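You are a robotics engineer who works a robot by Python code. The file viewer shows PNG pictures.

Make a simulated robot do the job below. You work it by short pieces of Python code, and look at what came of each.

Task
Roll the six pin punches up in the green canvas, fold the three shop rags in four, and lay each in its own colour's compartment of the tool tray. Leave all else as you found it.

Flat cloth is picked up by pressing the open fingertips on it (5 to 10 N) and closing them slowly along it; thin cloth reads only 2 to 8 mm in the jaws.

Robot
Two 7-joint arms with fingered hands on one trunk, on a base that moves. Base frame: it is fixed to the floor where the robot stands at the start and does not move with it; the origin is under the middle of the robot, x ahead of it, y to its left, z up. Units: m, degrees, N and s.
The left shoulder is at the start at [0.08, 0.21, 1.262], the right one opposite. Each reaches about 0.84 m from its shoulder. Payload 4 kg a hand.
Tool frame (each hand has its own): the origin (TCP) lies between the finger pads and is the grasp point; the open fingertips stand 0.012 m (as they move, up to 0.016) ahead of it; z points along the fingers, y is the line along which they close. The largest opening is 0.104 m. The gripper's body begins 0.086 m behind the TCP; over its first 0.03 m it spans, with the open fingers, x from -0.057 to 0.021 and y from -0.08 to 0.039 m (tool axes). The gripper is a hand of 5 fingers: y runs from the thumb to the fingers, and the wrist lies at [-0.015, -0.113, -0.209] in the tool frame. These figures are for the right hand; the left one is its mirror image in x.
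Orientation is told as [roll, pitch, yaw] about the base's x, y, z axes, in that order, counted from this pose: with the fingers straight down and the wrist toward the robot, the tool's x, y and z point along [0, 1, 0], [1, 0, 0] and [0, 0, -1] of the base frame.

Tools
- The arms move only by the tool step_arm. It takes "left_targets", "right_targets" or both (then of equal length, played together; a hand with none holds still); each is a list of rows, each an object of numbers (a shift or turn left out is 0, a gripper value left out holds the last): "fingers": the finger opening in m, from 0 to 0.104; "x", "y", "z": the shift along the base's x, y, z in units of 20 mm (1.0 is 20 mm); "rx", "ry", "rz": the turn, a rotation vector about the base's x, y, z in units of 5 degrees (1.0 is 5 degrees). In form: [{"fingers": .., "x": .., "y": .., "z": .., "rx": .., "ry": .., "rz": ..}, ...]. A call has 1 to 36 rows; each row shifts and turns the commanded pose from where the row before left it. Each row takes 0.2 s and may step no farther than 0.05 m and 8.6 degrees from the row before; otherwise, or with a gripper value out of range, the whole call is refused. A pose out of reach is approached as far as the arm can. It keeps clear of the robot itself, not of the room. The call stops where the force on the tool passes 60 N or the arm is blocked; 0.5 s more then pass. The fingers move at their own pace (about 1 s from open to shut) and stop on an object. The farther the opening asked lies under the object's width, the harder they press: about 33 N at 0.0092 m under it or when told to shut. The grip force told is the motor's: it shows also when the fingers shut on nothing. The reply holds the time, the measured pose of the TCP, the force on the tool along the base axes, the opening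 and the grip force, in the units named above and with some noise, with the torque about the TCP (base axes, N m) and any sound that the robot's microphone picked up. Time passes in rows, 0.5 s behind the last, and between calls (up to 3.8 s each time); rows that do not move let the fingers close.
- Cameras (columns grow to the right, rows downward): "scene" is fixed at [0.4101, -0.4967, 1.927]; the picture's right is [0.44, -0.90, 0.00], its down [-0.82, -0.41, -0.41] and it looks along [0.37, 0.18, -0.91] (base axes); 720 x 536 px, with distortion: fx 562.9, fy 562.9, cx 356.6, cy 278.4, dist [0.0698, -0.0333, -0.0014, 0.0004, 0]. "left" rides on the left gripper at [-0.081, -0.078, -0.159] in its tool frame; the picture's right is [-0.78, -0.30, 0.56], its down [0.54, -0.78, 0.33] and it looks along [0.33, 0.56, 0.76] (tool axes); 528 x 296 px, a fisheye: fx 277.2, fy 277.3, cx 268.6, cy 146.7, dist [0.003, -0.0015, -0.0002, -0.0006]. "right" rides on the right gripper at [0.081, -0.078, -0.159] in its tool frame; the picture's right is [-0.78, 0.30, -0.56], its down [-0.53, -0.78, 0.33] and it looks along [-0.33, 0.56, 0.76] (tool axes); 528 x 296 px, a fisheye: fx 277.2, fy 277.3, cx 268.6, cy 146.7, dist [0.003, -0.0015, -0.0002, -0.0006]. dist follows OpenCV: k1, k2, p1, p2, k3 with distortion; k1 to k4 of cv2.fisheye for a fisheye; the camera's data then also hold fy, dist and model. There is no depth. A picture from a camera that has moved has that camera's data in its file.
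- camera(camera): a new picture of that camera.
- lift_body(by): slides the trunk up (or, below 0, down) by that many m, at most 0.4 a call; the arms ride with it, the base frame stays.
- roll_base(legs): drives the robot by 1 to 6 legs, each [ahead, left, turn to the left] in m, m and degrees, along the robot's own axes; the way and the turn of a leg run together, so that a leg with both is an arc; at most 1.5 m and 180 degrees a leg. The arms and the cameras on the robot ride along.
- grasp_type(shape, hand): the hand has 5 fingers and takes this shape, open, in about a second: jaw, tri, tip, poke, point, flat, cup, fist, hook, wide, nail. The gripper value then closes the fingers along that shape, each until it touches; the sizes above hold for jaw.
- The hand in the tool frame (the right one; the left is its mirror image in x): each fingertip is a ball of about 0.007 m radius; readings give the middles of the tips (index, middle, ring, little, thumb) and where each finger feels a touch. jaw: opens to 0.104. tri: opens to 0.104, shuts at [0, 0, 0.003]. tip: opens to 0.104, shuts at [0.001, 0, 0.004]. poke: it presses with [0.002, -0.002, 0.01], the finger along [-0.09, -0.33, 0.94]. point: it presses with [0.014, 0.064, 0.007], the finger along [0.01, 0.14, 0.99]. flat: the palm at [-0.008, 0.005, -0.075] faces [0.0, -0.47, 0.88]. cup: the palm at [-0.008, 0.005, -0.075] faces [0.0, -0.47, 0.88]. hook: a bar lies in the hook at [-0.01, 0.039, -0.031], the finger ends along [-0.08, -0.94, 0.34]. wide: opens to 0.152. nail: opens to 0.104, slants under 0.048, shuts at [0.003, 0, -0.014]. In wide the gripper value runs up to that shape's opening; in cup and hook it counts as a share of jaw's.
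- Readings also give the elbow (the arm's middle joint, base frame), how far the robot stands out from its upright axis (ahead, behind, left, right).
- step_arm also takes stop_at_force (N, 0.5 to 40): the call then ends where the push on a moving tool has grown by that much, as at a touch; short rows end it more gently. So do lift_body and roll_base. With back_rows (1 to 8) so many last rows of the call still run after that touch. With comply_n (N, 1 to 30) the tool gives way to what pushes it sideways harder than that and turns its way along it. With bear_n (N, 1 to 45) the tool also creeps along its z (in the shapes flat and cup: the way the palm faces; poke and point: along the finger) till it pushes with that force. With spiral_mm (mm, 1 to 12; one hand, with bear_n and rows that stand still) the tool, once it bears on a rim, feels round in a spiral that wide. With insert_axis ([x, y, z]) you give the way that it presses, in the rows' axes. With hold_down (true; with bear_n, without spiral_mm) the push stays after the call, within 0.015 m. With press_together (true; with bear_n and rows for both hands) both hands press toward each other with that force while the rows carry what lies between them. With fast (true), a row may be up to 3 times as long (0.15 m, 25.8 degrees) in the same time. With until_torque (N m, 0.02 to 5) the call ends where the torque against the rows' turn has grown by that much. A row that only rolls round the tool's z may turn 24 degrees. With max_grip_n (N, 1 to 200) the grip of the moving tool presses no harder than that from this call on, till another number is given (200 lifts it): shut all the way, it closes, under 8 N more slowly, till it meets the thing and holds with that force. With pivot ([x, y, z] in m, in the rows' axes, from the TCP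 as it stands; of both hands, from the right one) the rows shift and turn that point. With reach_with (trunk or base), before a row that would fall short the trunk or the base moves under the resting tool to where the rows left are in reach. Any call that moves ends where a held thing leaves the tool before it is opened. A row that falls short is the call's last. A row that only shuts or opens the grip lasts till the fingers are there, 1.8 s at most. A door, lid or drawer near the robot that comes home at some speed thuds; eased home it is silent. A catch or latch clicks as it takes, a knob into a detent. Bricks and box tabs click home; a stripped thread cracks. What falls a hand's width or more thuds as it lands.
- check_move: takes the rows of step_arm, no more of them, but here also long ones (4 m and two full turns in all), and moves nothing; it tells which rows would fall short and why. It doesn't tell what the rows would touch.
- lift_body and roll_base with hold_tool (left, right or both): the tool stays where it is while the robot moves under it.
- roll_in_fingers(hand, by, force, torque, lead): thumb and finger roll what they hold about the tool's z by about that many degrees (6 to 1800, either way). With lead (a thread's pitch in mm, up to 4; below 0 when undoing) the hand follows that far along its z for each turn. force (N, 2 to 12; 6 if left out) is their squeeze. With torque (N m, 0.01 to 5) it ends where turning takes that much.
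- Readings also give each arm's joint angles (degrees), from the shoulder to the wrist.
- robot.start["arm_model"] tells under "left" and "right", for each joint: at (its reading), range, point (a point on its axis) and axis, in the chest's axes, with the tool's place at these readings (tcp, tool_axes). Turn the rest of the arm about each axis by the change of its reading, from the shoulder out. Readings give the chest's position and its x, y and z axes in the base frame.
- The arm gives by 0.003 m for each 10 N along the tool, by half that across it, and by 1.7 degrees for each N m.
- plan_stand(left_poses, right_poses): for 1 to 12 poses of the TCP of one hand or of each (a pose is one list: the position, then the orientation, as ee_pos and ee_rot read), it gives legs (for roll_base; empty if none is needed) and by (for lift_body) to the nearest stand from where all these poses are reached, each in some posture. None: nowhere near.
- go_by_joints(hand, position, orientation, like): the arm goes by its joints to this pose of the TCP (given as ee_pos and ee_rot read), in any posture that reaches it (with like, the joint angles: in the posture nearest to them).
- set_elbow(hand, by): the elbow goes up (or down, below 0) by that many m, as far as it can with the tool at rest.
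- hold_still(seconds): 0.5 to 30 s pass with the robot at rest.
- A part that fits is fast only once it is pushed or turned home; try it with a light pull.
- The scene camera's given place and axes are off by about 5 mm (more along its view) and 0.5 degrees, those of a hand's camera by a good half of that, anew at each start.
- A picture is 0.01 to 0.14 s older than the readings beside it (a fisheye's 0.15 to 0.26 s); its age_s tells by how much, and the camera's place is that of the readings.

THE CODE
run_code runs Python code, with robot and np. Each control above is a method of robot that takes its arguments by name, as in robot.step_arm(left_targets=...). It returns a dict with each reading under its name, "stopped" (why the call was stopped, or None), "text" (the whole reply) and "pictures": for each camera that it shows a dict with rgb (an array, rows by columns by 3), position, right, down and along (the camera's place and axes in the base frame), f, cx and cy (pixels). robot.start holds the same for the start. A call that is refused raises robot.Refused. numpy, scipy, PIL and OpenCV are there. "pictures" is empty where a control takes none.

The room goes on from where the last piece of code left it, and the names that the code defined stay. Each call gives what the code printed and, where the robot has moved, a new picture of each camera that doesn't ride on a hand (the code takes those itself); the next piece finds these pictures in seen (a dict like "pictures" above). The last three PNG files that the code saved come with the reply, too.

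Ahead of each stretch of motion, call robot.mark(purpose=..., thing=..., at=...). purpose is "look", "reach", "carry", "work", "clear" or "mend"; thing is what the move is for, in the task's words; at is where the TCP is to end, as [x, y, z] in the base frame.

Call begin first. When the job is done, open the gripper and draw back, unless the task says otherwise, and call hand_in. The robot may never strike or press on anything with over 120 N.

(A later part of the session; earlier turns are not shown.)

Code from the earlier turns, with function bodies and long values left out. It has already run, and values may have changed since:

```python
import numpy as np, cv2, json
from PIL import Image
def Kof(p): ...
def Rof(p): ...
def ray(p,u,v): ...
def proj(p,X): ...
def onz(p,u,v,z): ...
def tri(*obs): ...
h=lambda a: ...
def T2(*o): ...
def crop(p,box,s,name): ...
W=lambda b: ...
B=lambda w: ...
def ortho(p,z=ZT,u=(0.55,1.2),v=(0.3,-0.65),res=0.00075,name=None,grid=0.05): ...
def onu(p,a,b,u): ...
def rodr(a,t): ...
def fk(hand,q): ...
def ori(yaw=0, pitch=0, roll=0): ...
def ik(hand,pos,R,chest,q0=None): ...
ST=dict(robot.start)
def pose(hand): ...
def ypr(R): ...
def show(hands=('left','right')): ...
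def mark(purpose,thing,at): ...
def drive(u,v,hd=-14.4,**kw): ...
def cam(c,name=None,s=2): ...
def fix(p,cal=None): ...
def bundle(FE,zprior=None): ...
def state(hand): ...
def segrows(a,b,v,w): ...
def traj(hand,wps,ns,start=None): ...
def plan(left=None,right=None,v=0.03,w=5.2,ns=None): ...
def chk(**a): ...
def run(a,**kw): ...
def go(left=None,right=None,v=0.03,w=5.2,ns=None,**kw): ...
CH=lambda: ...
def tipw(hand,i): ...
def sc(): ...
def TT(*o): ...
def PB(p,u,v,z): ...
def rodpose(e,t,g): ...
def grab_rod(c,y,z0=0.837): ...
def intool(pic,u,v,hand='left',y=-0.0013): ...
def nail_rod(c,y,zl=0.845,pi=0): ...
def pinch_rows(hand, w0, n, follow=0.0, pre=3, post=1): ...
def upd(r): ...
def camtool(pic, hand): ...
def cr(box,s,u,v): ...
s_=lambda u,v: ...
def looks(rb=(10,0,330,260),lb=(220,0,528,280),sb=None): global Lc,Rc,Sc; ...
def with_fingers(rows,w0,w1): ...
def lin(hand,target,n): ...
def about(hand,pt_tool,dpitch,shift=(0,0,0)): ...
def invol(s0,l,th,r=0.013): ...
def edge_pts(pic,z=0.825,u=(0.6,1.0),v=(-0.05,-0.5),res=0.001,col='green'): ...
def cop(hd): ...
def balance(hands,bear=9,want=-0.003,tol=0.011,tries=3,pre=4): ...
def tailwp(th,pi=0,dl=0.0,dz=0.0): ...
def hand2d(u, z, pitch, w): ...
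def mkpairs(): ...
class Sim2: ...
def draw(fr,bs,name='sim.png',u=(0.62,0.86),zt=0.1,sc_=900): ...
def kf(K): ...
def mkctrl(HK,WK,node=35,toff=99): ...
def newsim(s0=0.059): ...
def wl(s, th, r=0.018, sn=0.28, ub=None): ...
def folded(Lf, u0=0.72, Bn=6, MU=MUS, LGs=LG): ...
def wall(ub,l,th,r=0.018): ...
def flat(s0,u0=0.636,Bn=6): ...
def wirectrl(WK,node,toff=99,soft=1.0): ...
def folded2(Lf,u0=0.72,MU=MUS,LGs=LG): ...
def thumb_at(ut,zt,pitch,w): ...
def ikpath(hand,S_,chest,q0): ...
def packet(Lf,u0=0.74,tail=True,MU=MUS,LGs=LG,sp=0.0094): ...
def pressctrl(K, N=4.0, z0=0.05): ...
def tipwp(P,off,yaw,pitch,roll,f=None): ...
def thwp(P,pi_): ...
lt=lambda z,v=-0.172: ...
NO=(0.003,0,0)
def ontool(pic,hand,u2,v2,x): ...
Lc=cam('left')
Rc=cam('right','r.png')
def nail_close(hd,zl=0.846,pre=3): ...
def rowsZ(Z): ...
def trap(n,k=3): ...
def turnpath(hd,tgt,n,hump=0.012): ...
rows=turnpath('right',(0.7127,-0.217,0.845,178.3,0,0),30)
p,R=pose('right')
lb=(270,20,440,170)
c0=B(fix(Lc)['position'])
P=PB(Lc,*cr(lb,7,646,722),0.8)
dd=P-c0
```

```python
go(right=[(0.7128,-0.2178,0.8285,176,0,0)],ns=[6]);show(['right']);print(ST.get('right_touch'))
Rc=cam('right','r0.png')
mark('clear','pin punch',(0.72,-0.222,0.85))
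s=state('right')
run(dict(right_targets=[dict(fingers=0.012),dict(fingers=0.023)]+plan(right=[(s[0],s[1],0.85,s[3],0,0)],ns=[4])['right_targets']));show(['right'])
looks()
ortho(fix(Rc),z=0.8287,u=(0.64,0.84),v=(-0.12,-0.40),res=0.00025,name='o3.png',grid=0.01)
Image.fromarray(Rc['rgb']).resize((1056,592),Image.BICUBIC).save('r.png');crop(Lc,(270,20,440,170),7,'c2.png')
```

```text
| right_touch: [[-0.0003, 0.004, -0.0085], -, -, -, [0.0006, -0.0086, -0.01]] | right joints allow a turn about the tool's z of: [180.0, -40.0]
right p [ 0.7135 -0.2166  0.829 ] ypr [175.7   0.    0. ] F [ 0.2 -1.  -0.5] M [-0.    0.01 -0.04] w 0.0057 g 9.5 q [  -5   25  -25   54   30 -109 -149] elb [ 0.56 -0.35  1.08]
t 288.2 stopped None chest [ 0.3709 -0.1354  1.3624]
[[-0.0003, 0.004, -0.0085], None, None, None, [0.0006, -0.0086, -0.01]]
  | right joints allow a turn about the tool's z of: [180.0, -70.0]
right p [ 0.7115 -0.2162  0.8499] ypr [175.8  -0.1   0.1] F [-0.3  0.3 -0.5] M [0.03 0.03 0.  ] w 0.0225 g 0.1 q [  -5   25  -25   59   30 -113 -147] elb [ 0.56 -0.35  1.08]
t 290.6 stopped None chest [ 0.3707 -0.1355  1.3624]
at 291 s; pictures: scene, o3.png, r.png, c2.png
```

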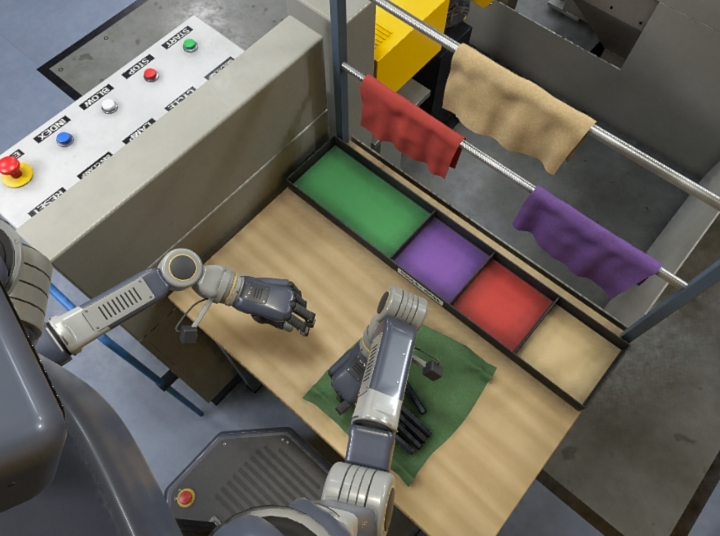

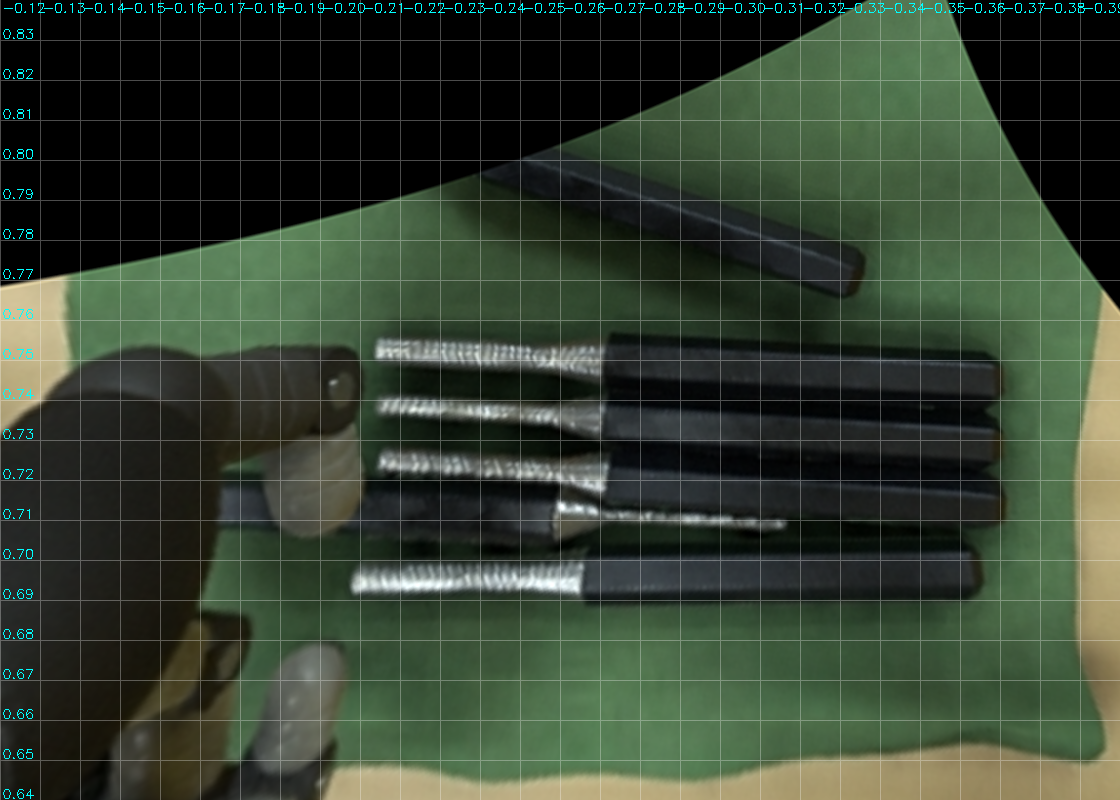

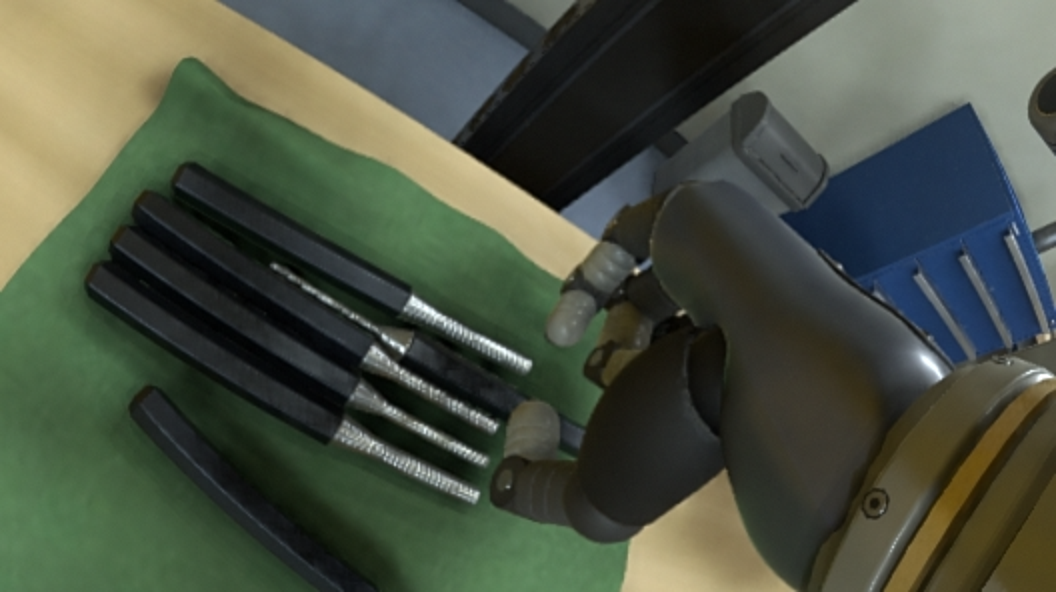

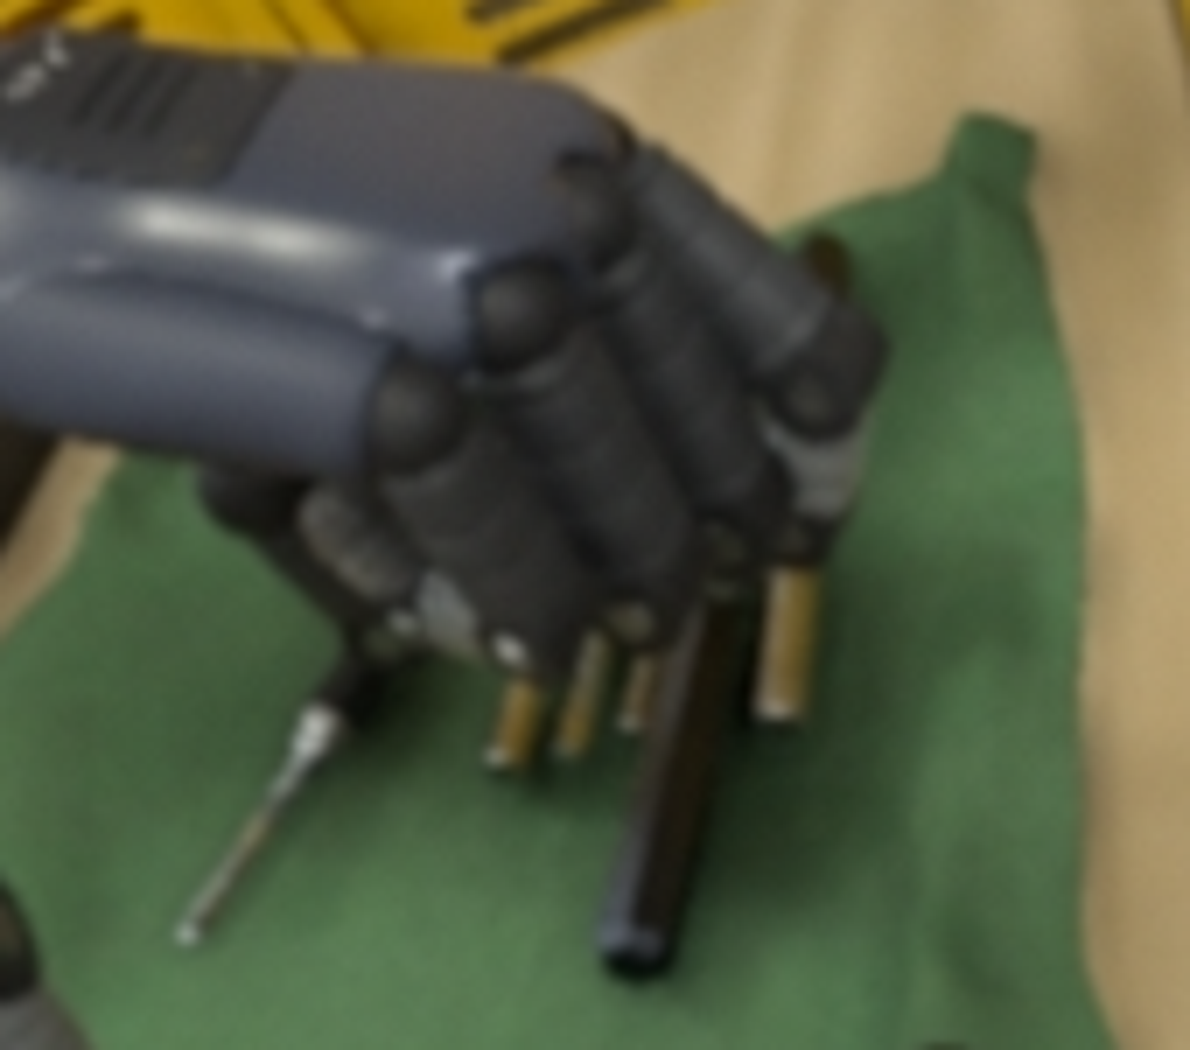

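```python
e5=np.array([0.7720,-0.3335,0]);d5=np.array([np.sin(np.radians(17.2)),np.cos(np.radians(17.2)),0]);c5=e5+0.052*d5;print(c5)
y5=162.8;d=-ori(y5,0,0)[:,1]
mark('reach','pin punch',(c5[0]+0.021,c5[1]-0.004,0.82))
go(right=[tipwp(c5+[0,0,0.846]+0.0*d,NO,y5,0,0),tipwp(c5+[0,0,0.8262]+0.001*d,NO,y5,0,0),tipwp(c5+[0,0,0.824]+0.011*d,NO,y5,0,0),tipwp(c5+[0,0,0.8215]+0.021*d,NO,y5,0,0)],ns=[6,4,3,3]);show(['right']);print(ST.get('right_touch'))
Rc=cam('right','r.png')
ortho(fix(Rc),z=0.8287,u=(0.68,0.88),v=(-0.16,-0.40),res=0.00025,name='o3.png',grid=0.01)
```

```text
[ 0.7874 -0.2838  0.    ]
  | right joints allow a turn about the tool's z of: [320.0, -20.0]
right p [ 0.8095 -0.2889  0.8212] ypr [162.9  -0.2   0.1] F [-1.  -0.9 -0.1] M [-0.   -0.03  0.01] w 0.0225 g 0.1 q [   0   44  -20   22   31 -100 -156] elb [ 0.65 -0.36  1.14]
t 294.1 stopped None chest [ 0.3713 -0.1356  1.3626]
None
at 294 s; pictures: scene, r.png, o3.png
```

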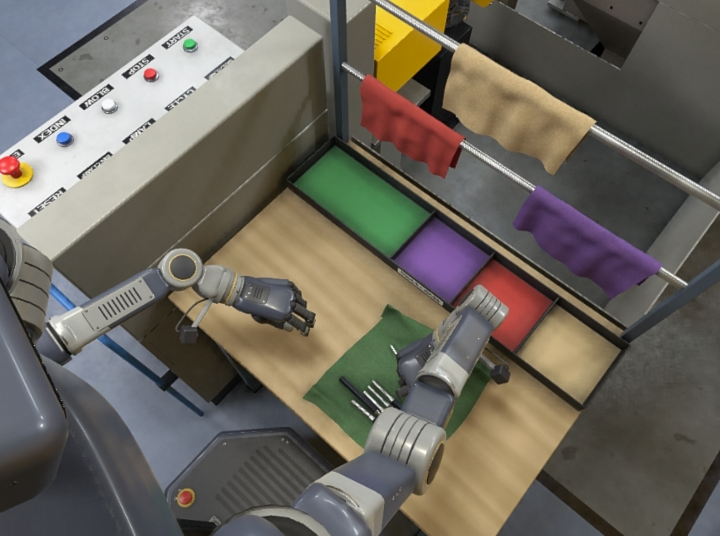

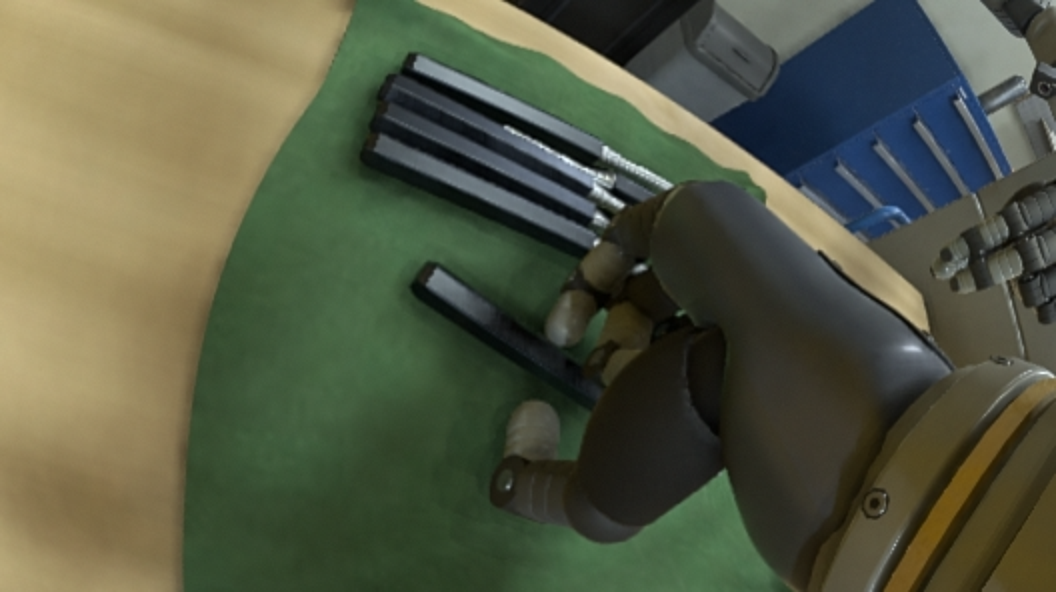

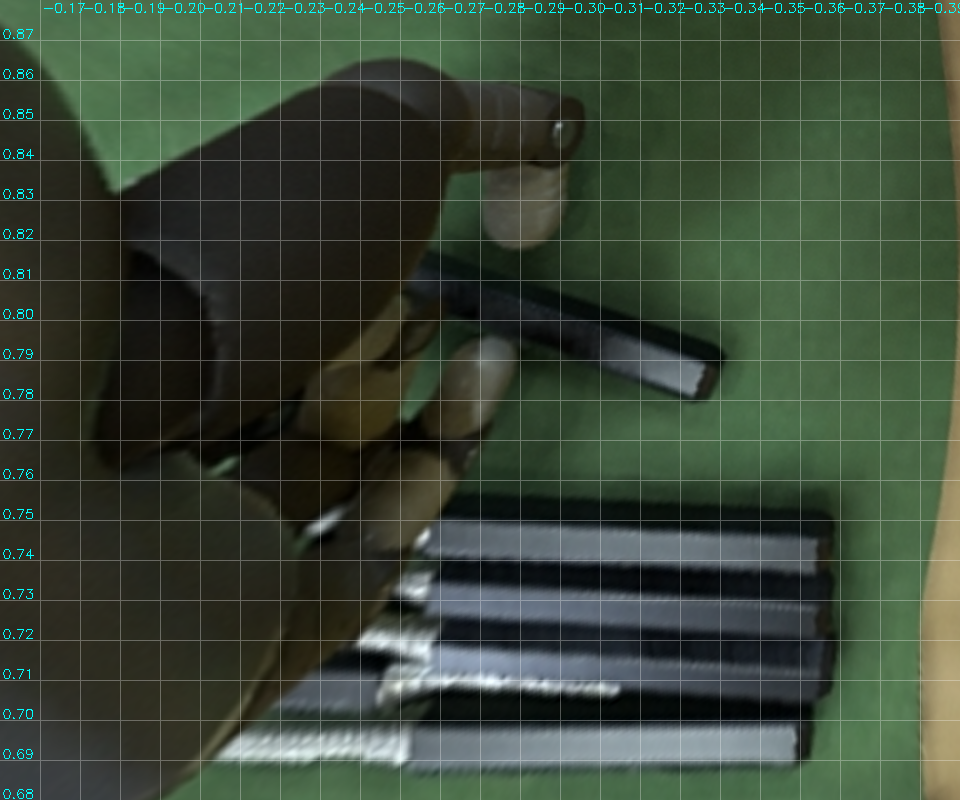

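```python
s=state('right')
go(right=[(s[0]+0.003*d5[0]-0.001,s[1]+0.003*d5[1],0.8208,y5,0,0)],ns=[2])
mark('carry','pin punch',(0.747,-0.218,0.829))
ok=nail_close('right');print(ok)
looks()
```

```text
| right joints allow a turn about the tool's z of: [320.0, -20.0]
  | left_mean force: [-0.04, 0.06, -0.03] | right_mean force: [-0.14, -0.08, 0.64] | right_touch: [[0.0025, 0.0079, -0.0117], -, -, -, [0.0019, -0.0058, -0.0129]] | right joints allow a turn about the tool's z of: [320.0, -20.0]
right p [ 0.8087 -0.2856  0.8163] ypr [162.8   0.5  -0.1] F [-1.2 -0.5  4.1] M [-0.04 -0.01 -0.01] w 0.0126 g 6.2 q [  -1   44  -20   23   31  -99 -156] elb [ 0.64 -0.35  1.13]
t 298.9 stopped None chest [ 0.3708 -0.1356  1.3627]
[[0.0025, 0.0079, -0.0117], None, None, None, [0.0019, -0.0058, -0.0129]]
  | right_touch: [[-0.0001, 0.0078, -0.0107], -, -, -, [-0.0003, -0.0055, -0.0093]] | right joints allow a turn about the tool's z of: [320.0, -30.0]
right p [ 0.808  -0.2873  0.8446] ypr [163.   -0.1   0.1] F [ 0.  -0.5 -1.6] M [-0.01 -0.01  0.04] w 0.0105 g 10.5 q [   1   42  -20   32   30 -106 -154] elb [ 0.64 -0.36  1.13]
t 300.3 stopped None chest [ 0.3713 -0.1358  1.3626]
[[-0.0001, 0.0078, -0.0107], None, None, None, [-0.0003, -0.0055, -0.0093]]
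True
at 300 s; pictures: scene, l.png, r.png, o2.png
```

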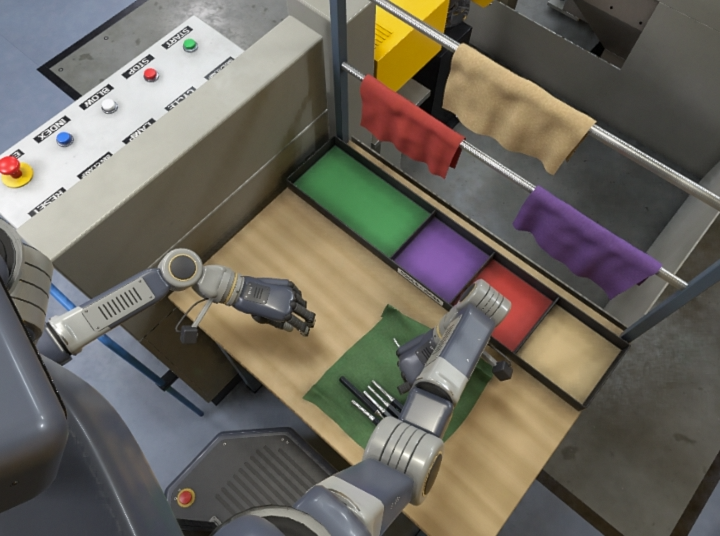

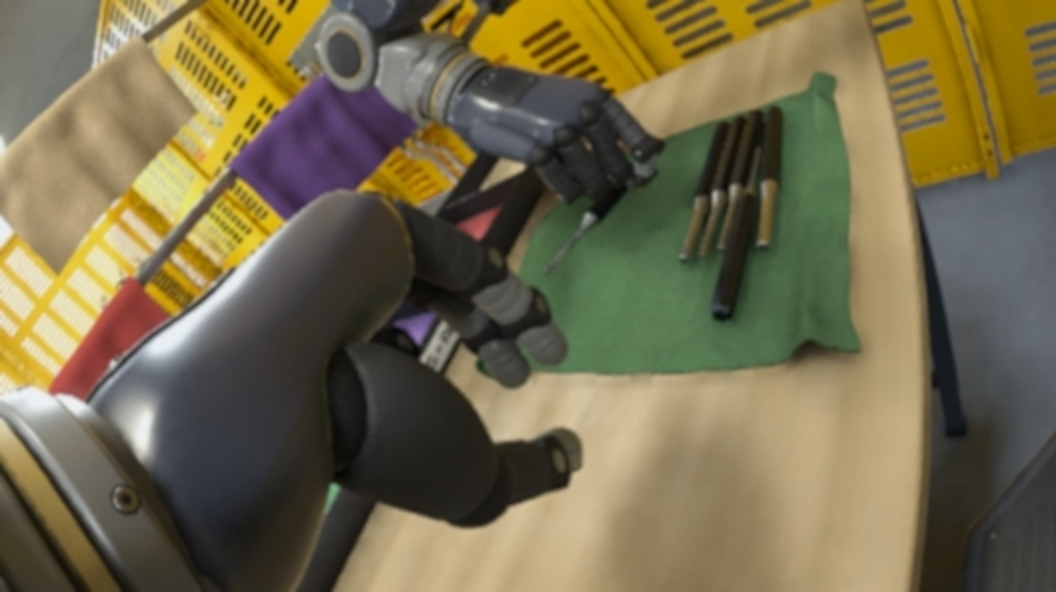

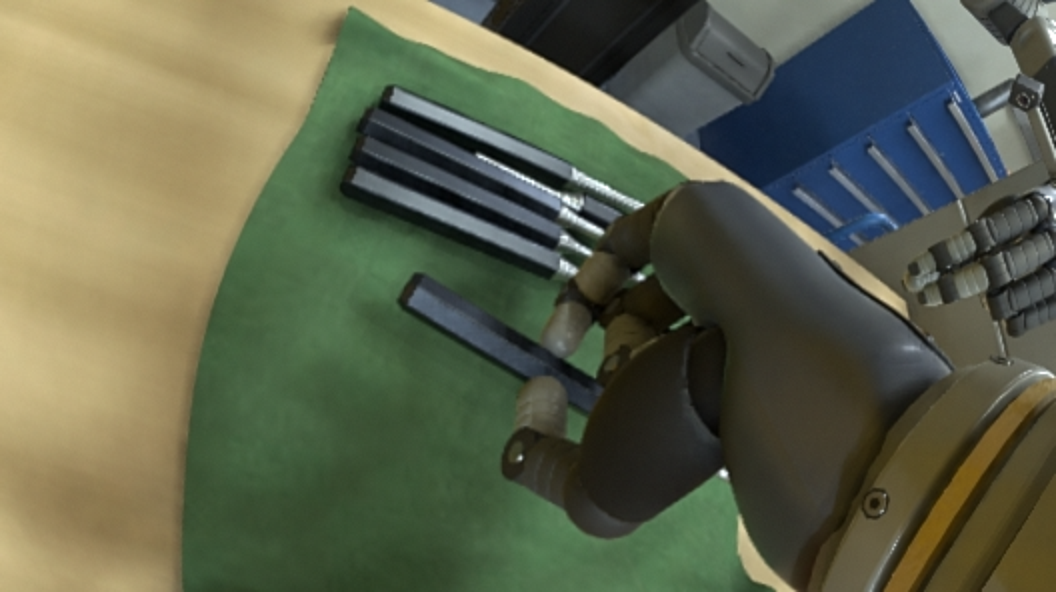

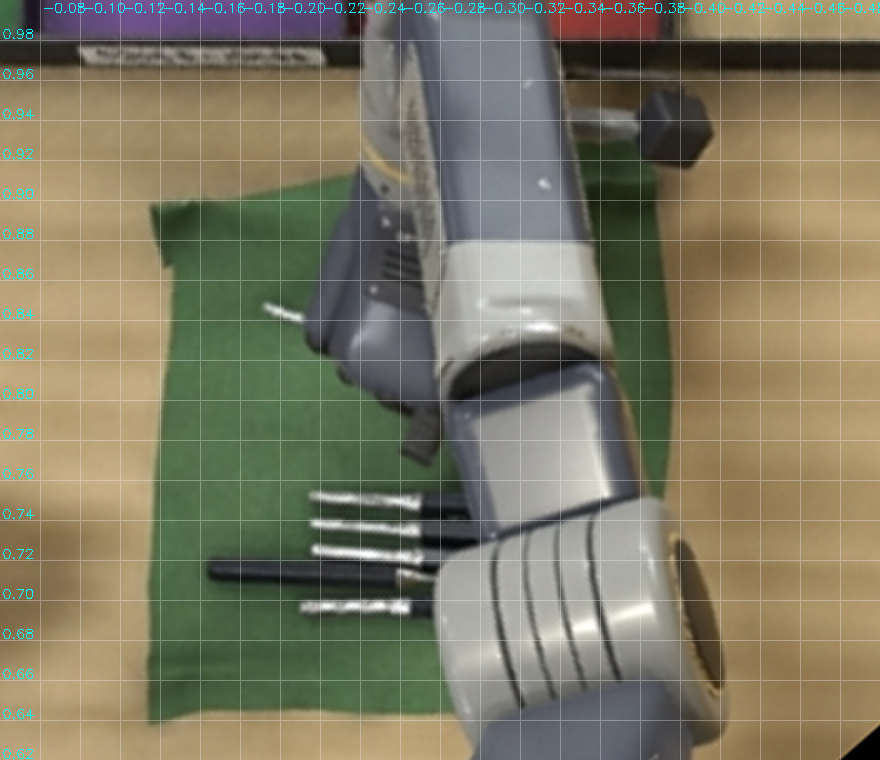

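```python
p,R=pose('right')
X=PB(Rc,410,290,p[2]+0.0105);print(R.T@(X-p))
X=TT((Lc,546,272),(Sc,*[2*x for x in (proj(fix(Sc),W(np.array([0.847,-0.1925,0.836]))[None])[0]+0.5)]))[0];print(X,R.T@(X-p))
rows=turnpath('right',(0.7445,-0.221,0.846,-2,0,0),24)
run(dict(right_targets=rows));show(['right']);print(ST.get('right_touch'))
looks()
ortho(fix(Rc),z=0.8287,u=(0.64,0.84),v=(-0.12,-0.40),res=0.00025,name='o3.png',grid=0.01)
Image.fromarray(Rc['rgb']).resize((1056,592),Image.BICUBIC).save('r.png');crop(Lc,(270,20,440,170),7,'c2.png')
```

```text
[ 0.055  -0.0011 -0.0104]
[ 0.8397 -0.1969  0.8629] [-0.0957 -0.0039 -0.0184]
  | right_touch: [[0.0004, 0.0083, -0.0093], -, -, -, [0.0003, -0.0049, -0.0095]] | right joints allow a turn about the tool's z of: [130.0, -210.0]
right p [ 0.7458 -0.2211  0.8469] ypr [-2.5 -0.2 -0.1] F [-0.1 -0.7 -0.5] M [0.02 0.   0.  ] w 0.0104 g 9.7 q [  5 -15 -29  95 -28 -50  35] elb [ 0.36 -0.35  1.08]
t 305.3 stopped None chest [ 0.3694 -0.1364  1.364 ]
[[0.0004, 0.0083, -0.0093], None, None, None, [0.0003, -0.0049, -0.0095]]
at 305 s; pictures: scene, o3.png, r.png, c2.png
```

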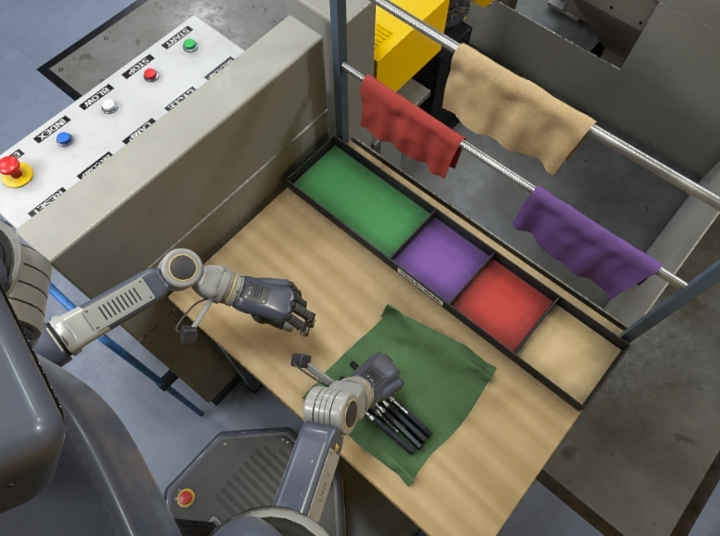

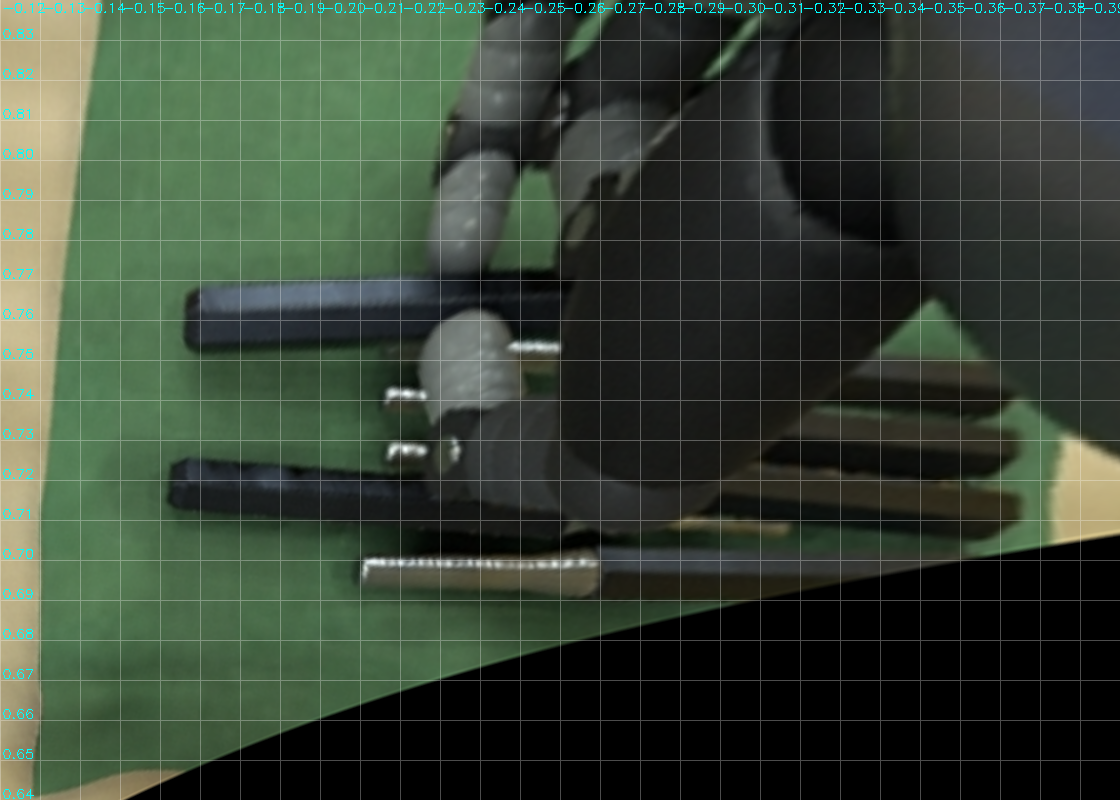

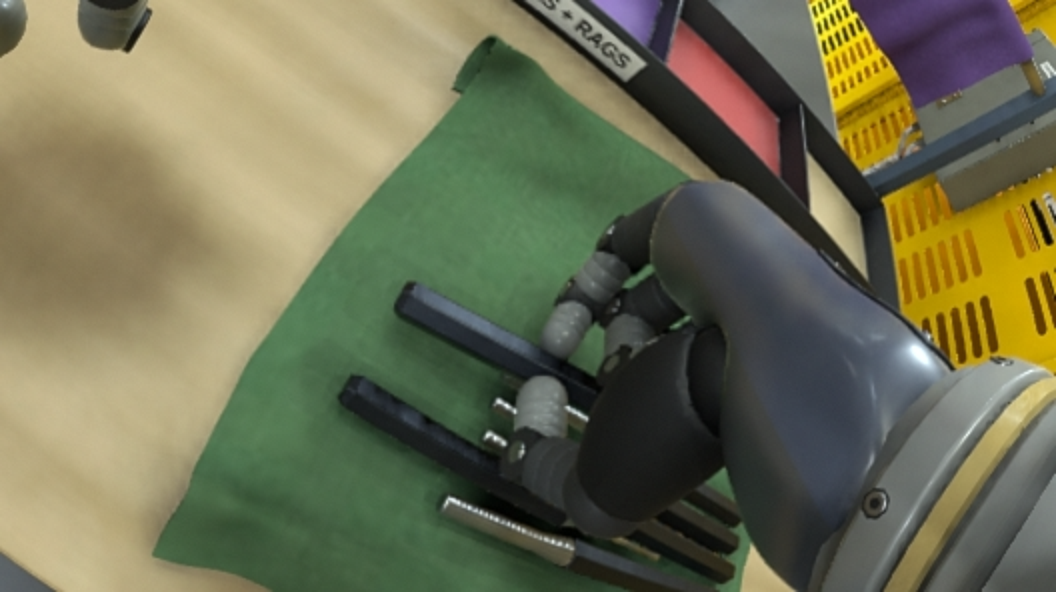

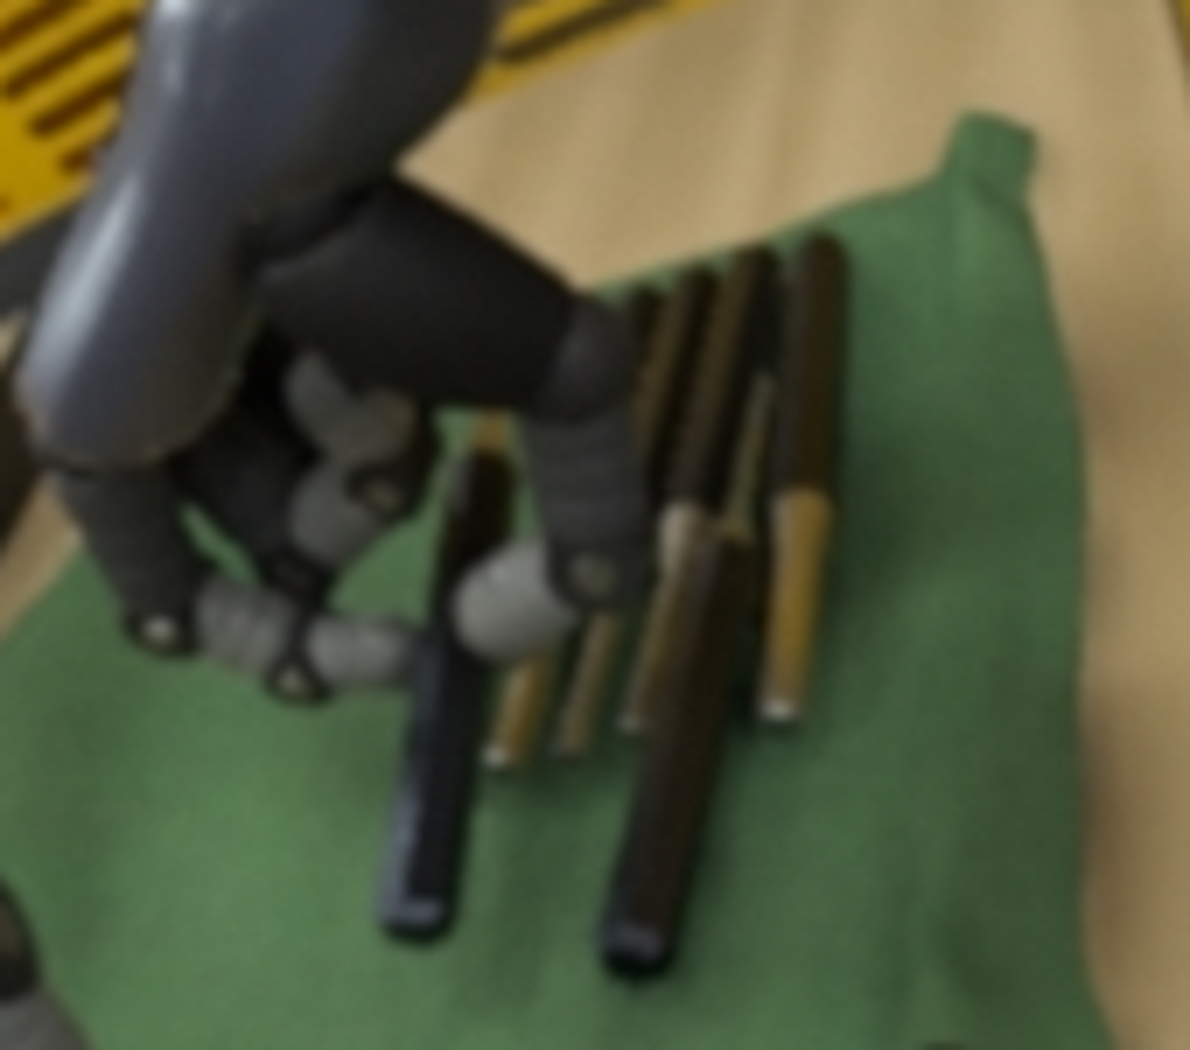

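```python
p,R=pose('right')
E=TT((Rc,405,301),(Lc,*cr(lb,7,417,915)));print(E)
def onv(pic,uv,v_):
    c0=B(fix(pic)['position']);dd=PB(pic,*uv,0.5)-c0;return c0+dd*(v_-c0[1])/dd[1]
print(onv(Lc,cr(lb,7,417,915),-0.166),onv(Lc,cr(lb,7,487,452),-0.261),p+R@np.array([0,0.0017,-0.0105]))
print([onv(Lc,cr(lb,7,*q),-0.2155) for q in ((498,758),(568,745))])
```

```text
(array([ 0.7504, -0.1657,  0.8458]), [0.0004, 0.0004])
[ 0.7511 -0.166   0.8454] [ 0.7486 -0.261   0.8654] [ 0.7475 -0.2211  0.8574]
[array([ 0.7558, -0.2155,  0.8312]), array([ 0.7416, -0.2155,  0.8303])]
at 305 s; pictures: none, as the robot has not moved
```

```python
go(right=[(0.7452,-0.2211,0.8283,-2.2,0,0)],ns=[6]);show(['right']);print(ST.get('right_touch'))
mark('clear','pin punch',(0.745,-0.225,0.855))
s=state('right')
run(dict(right_targets=[dict(fingers=0.015),dict(fingers=0.022)]+plan(right=[(s[0],s[1],0.856,s[3],0,0)],ns=[4])['right_targets']));show(['right'])
looks()
ortho(fix(Rc),z=0.8287,u=(0.64,0.84),v=(-0.12,-0.40),res=0.00025,name='o3.png',grid=0.01)
Image.fromarray(Lc['rgb']).resize((1056,592),Image.BICUBIC).save('l.png');crop(Lc,(270,20,440,190),6,'c2.png')
```

```text
| right_touch: [[-0.0003, 0.0068, -0.0093], -, -, -, [0.0024, -0.0049, -0.0103]] | right joints allow a turn about the tool's z of: [140.0, -210.0]
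right p [ 0.7452 -0.219   0.8278] ypr [-1.9  0.2  0.1] F [ 0.2 -0.3 -1.7] M [ 0.03 -0.02  0.01] w 0.0099 g 10.3 q [  5 -14 -28  91 -27 -46  35] elb [ 0.35 -0.35  1.08]
t 307.0 stopped None chest [ 0.3693 -0.1364  1.364 ]
[[-0.0003, 0.0068, -0.0093], None, None, None, [0.0024, -0.0049, -0.0103]]
  | right joints allow a turn about the tool's z of: [100.0, -220.0]
right p [ 0.7461 -0.2205  0.8565] ypr [-1.9  0.2  0.1] F [-0.1  0.4 -1. ] M [-0.07  0.   -0.02] w 0.0217 g 0.1 q [  5 -15 -28  97 -26 -51  32] elb [ 0.35 -0.35  1.08]
t 309.7 stopped None chest [ 0.3693 -0.1363  1.364 ]
at 310 s; pictures: scene, o3.png, l.png, c2.png
```

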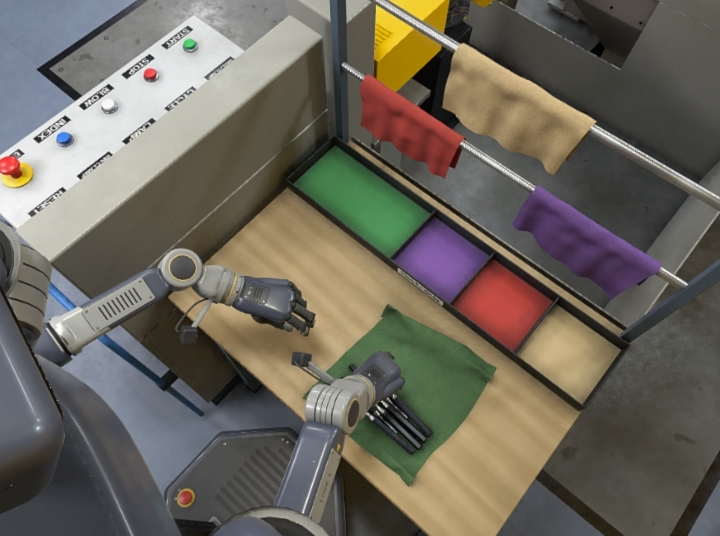

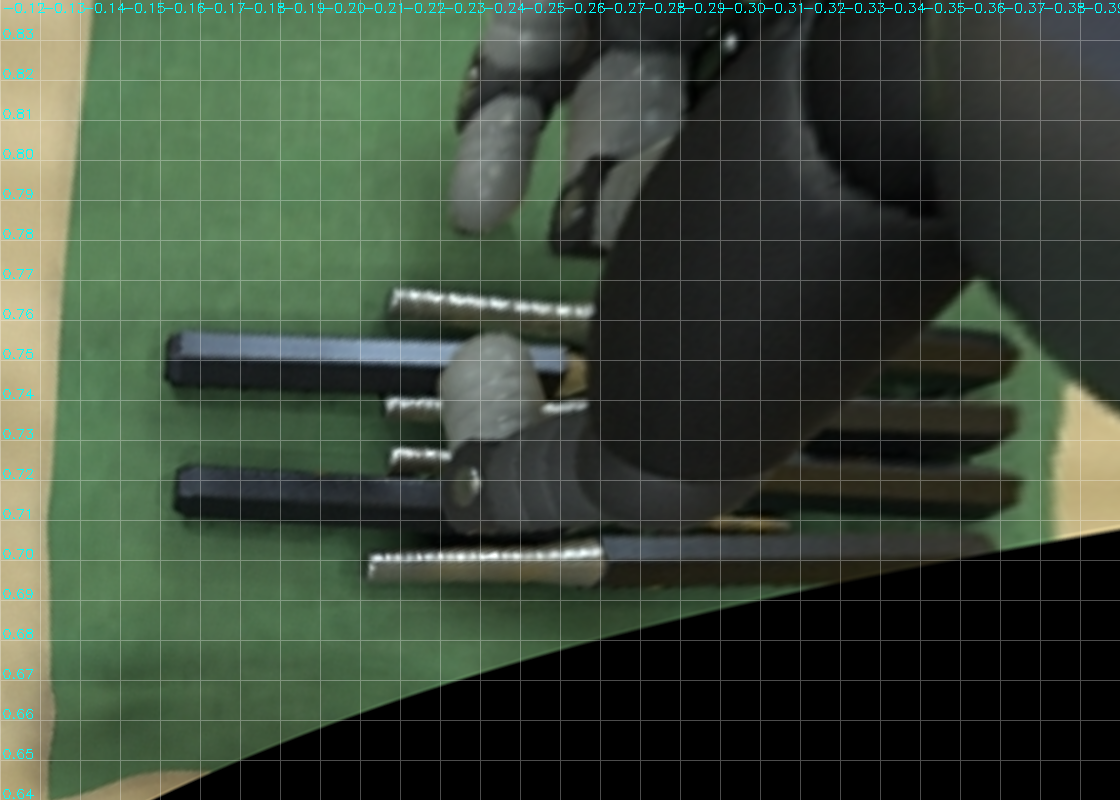

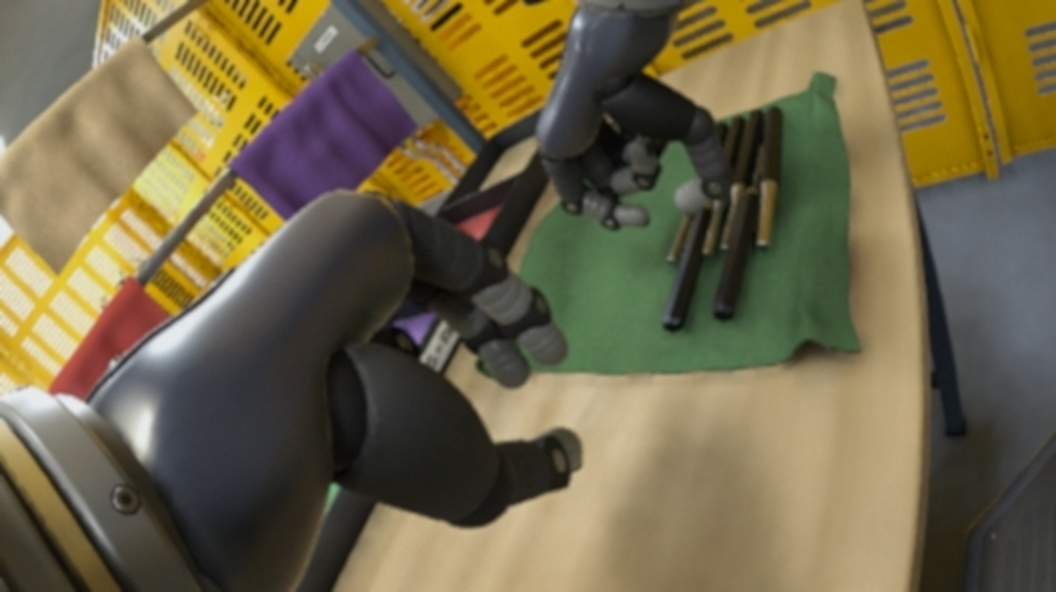

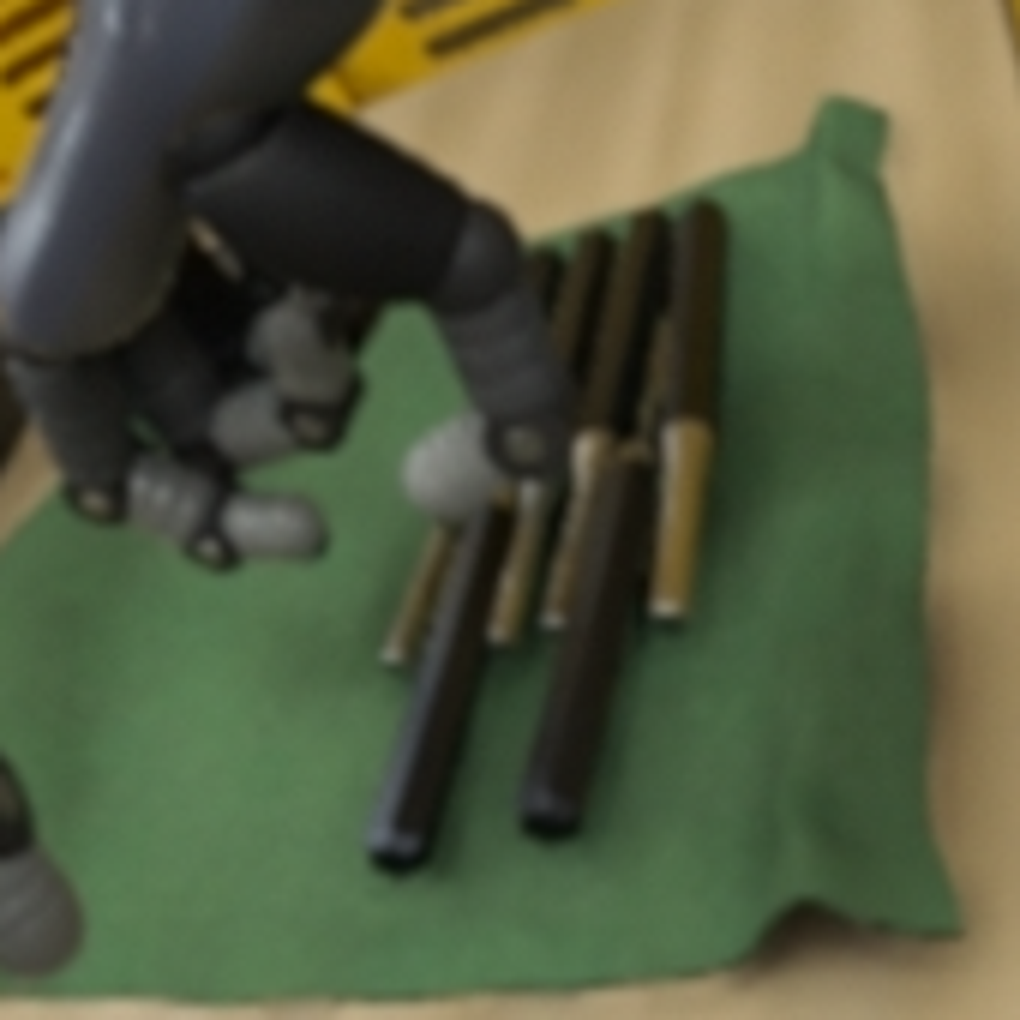

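```python
mark('reach','green canvas',(0.675,-0.381,0.835))
go(right=[(0.735,-0.26,0.885,-2,0,0),(0.69,-0.365,0.885,0,0,0)],left=[(0.71,-0.075,0.915,-45,-18,0),(0.68,-0.13,0.89,-12,-4,0)],ns=[4,6])
r=upd(robot.grasp_type(shape='jaw',hand='right'))
go(right=[(0.675,-0.381,0.858,2,-1,0,0.024)],left=[(0.671,-0.152,0.858,-3,-1,0,0.028)],ns=[5]);show();print(ST['right_fingertips'],ST['left_fingertips'])
looks()
```

```text
| left joints allow a turn about the tool's z of: [270.0, -30.0] | right joints allow a turn about the tool's z of: [40.0, -100.0]
  | left joints allow a turn about the tool's z of: [260.0, -20.0] | right joints allow a turn about the tool's z of: [20.0, -130.0]
left p [ 0.6711 -0.1528  0.8578] ypr [-3.  -1.1  0.3] F [ 0.6 -0.2  0.4] M [-0.02  0.04  0.02] w 0.0247 g 0.1 q [ 21 -26 -56  95 -48 -50  45] elb [0.31 0.04 1.1 ]
right p [ 0.6723 -0.3813  0.8574] ypr [ 2.  -1.  -0.1] F [-0.   0.5 -1.2] M [0.06 0.04 0.01] w 0.0268 g 3.7 q [ -4 -34  13 108  19 -38 -18] elb [ 0.26 -0.35  1.12]
t 315.3 stopped None chest [ 0.369  -0.138   1.3628]
[[0.0058, 0.0204, 0.0044], [-0.0109, 0.0202, 0.0032], [-0.0282, 0.0192, -0.0009], [-0.0427, 0.0217, -0.0124], [0.0, -0.0217, 0.0029]] [[-0.0094, 0.0208, 0.0032], [0.0073, 0.0208, 0.0041], [0.0248, -0.0071, -0.0552], [0.036, -0.0087, -0.0623], [-0.0002, -0.0224, 0.0025]]
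at 315 s; pictures: scene, l.png, r.png, o2.png
```

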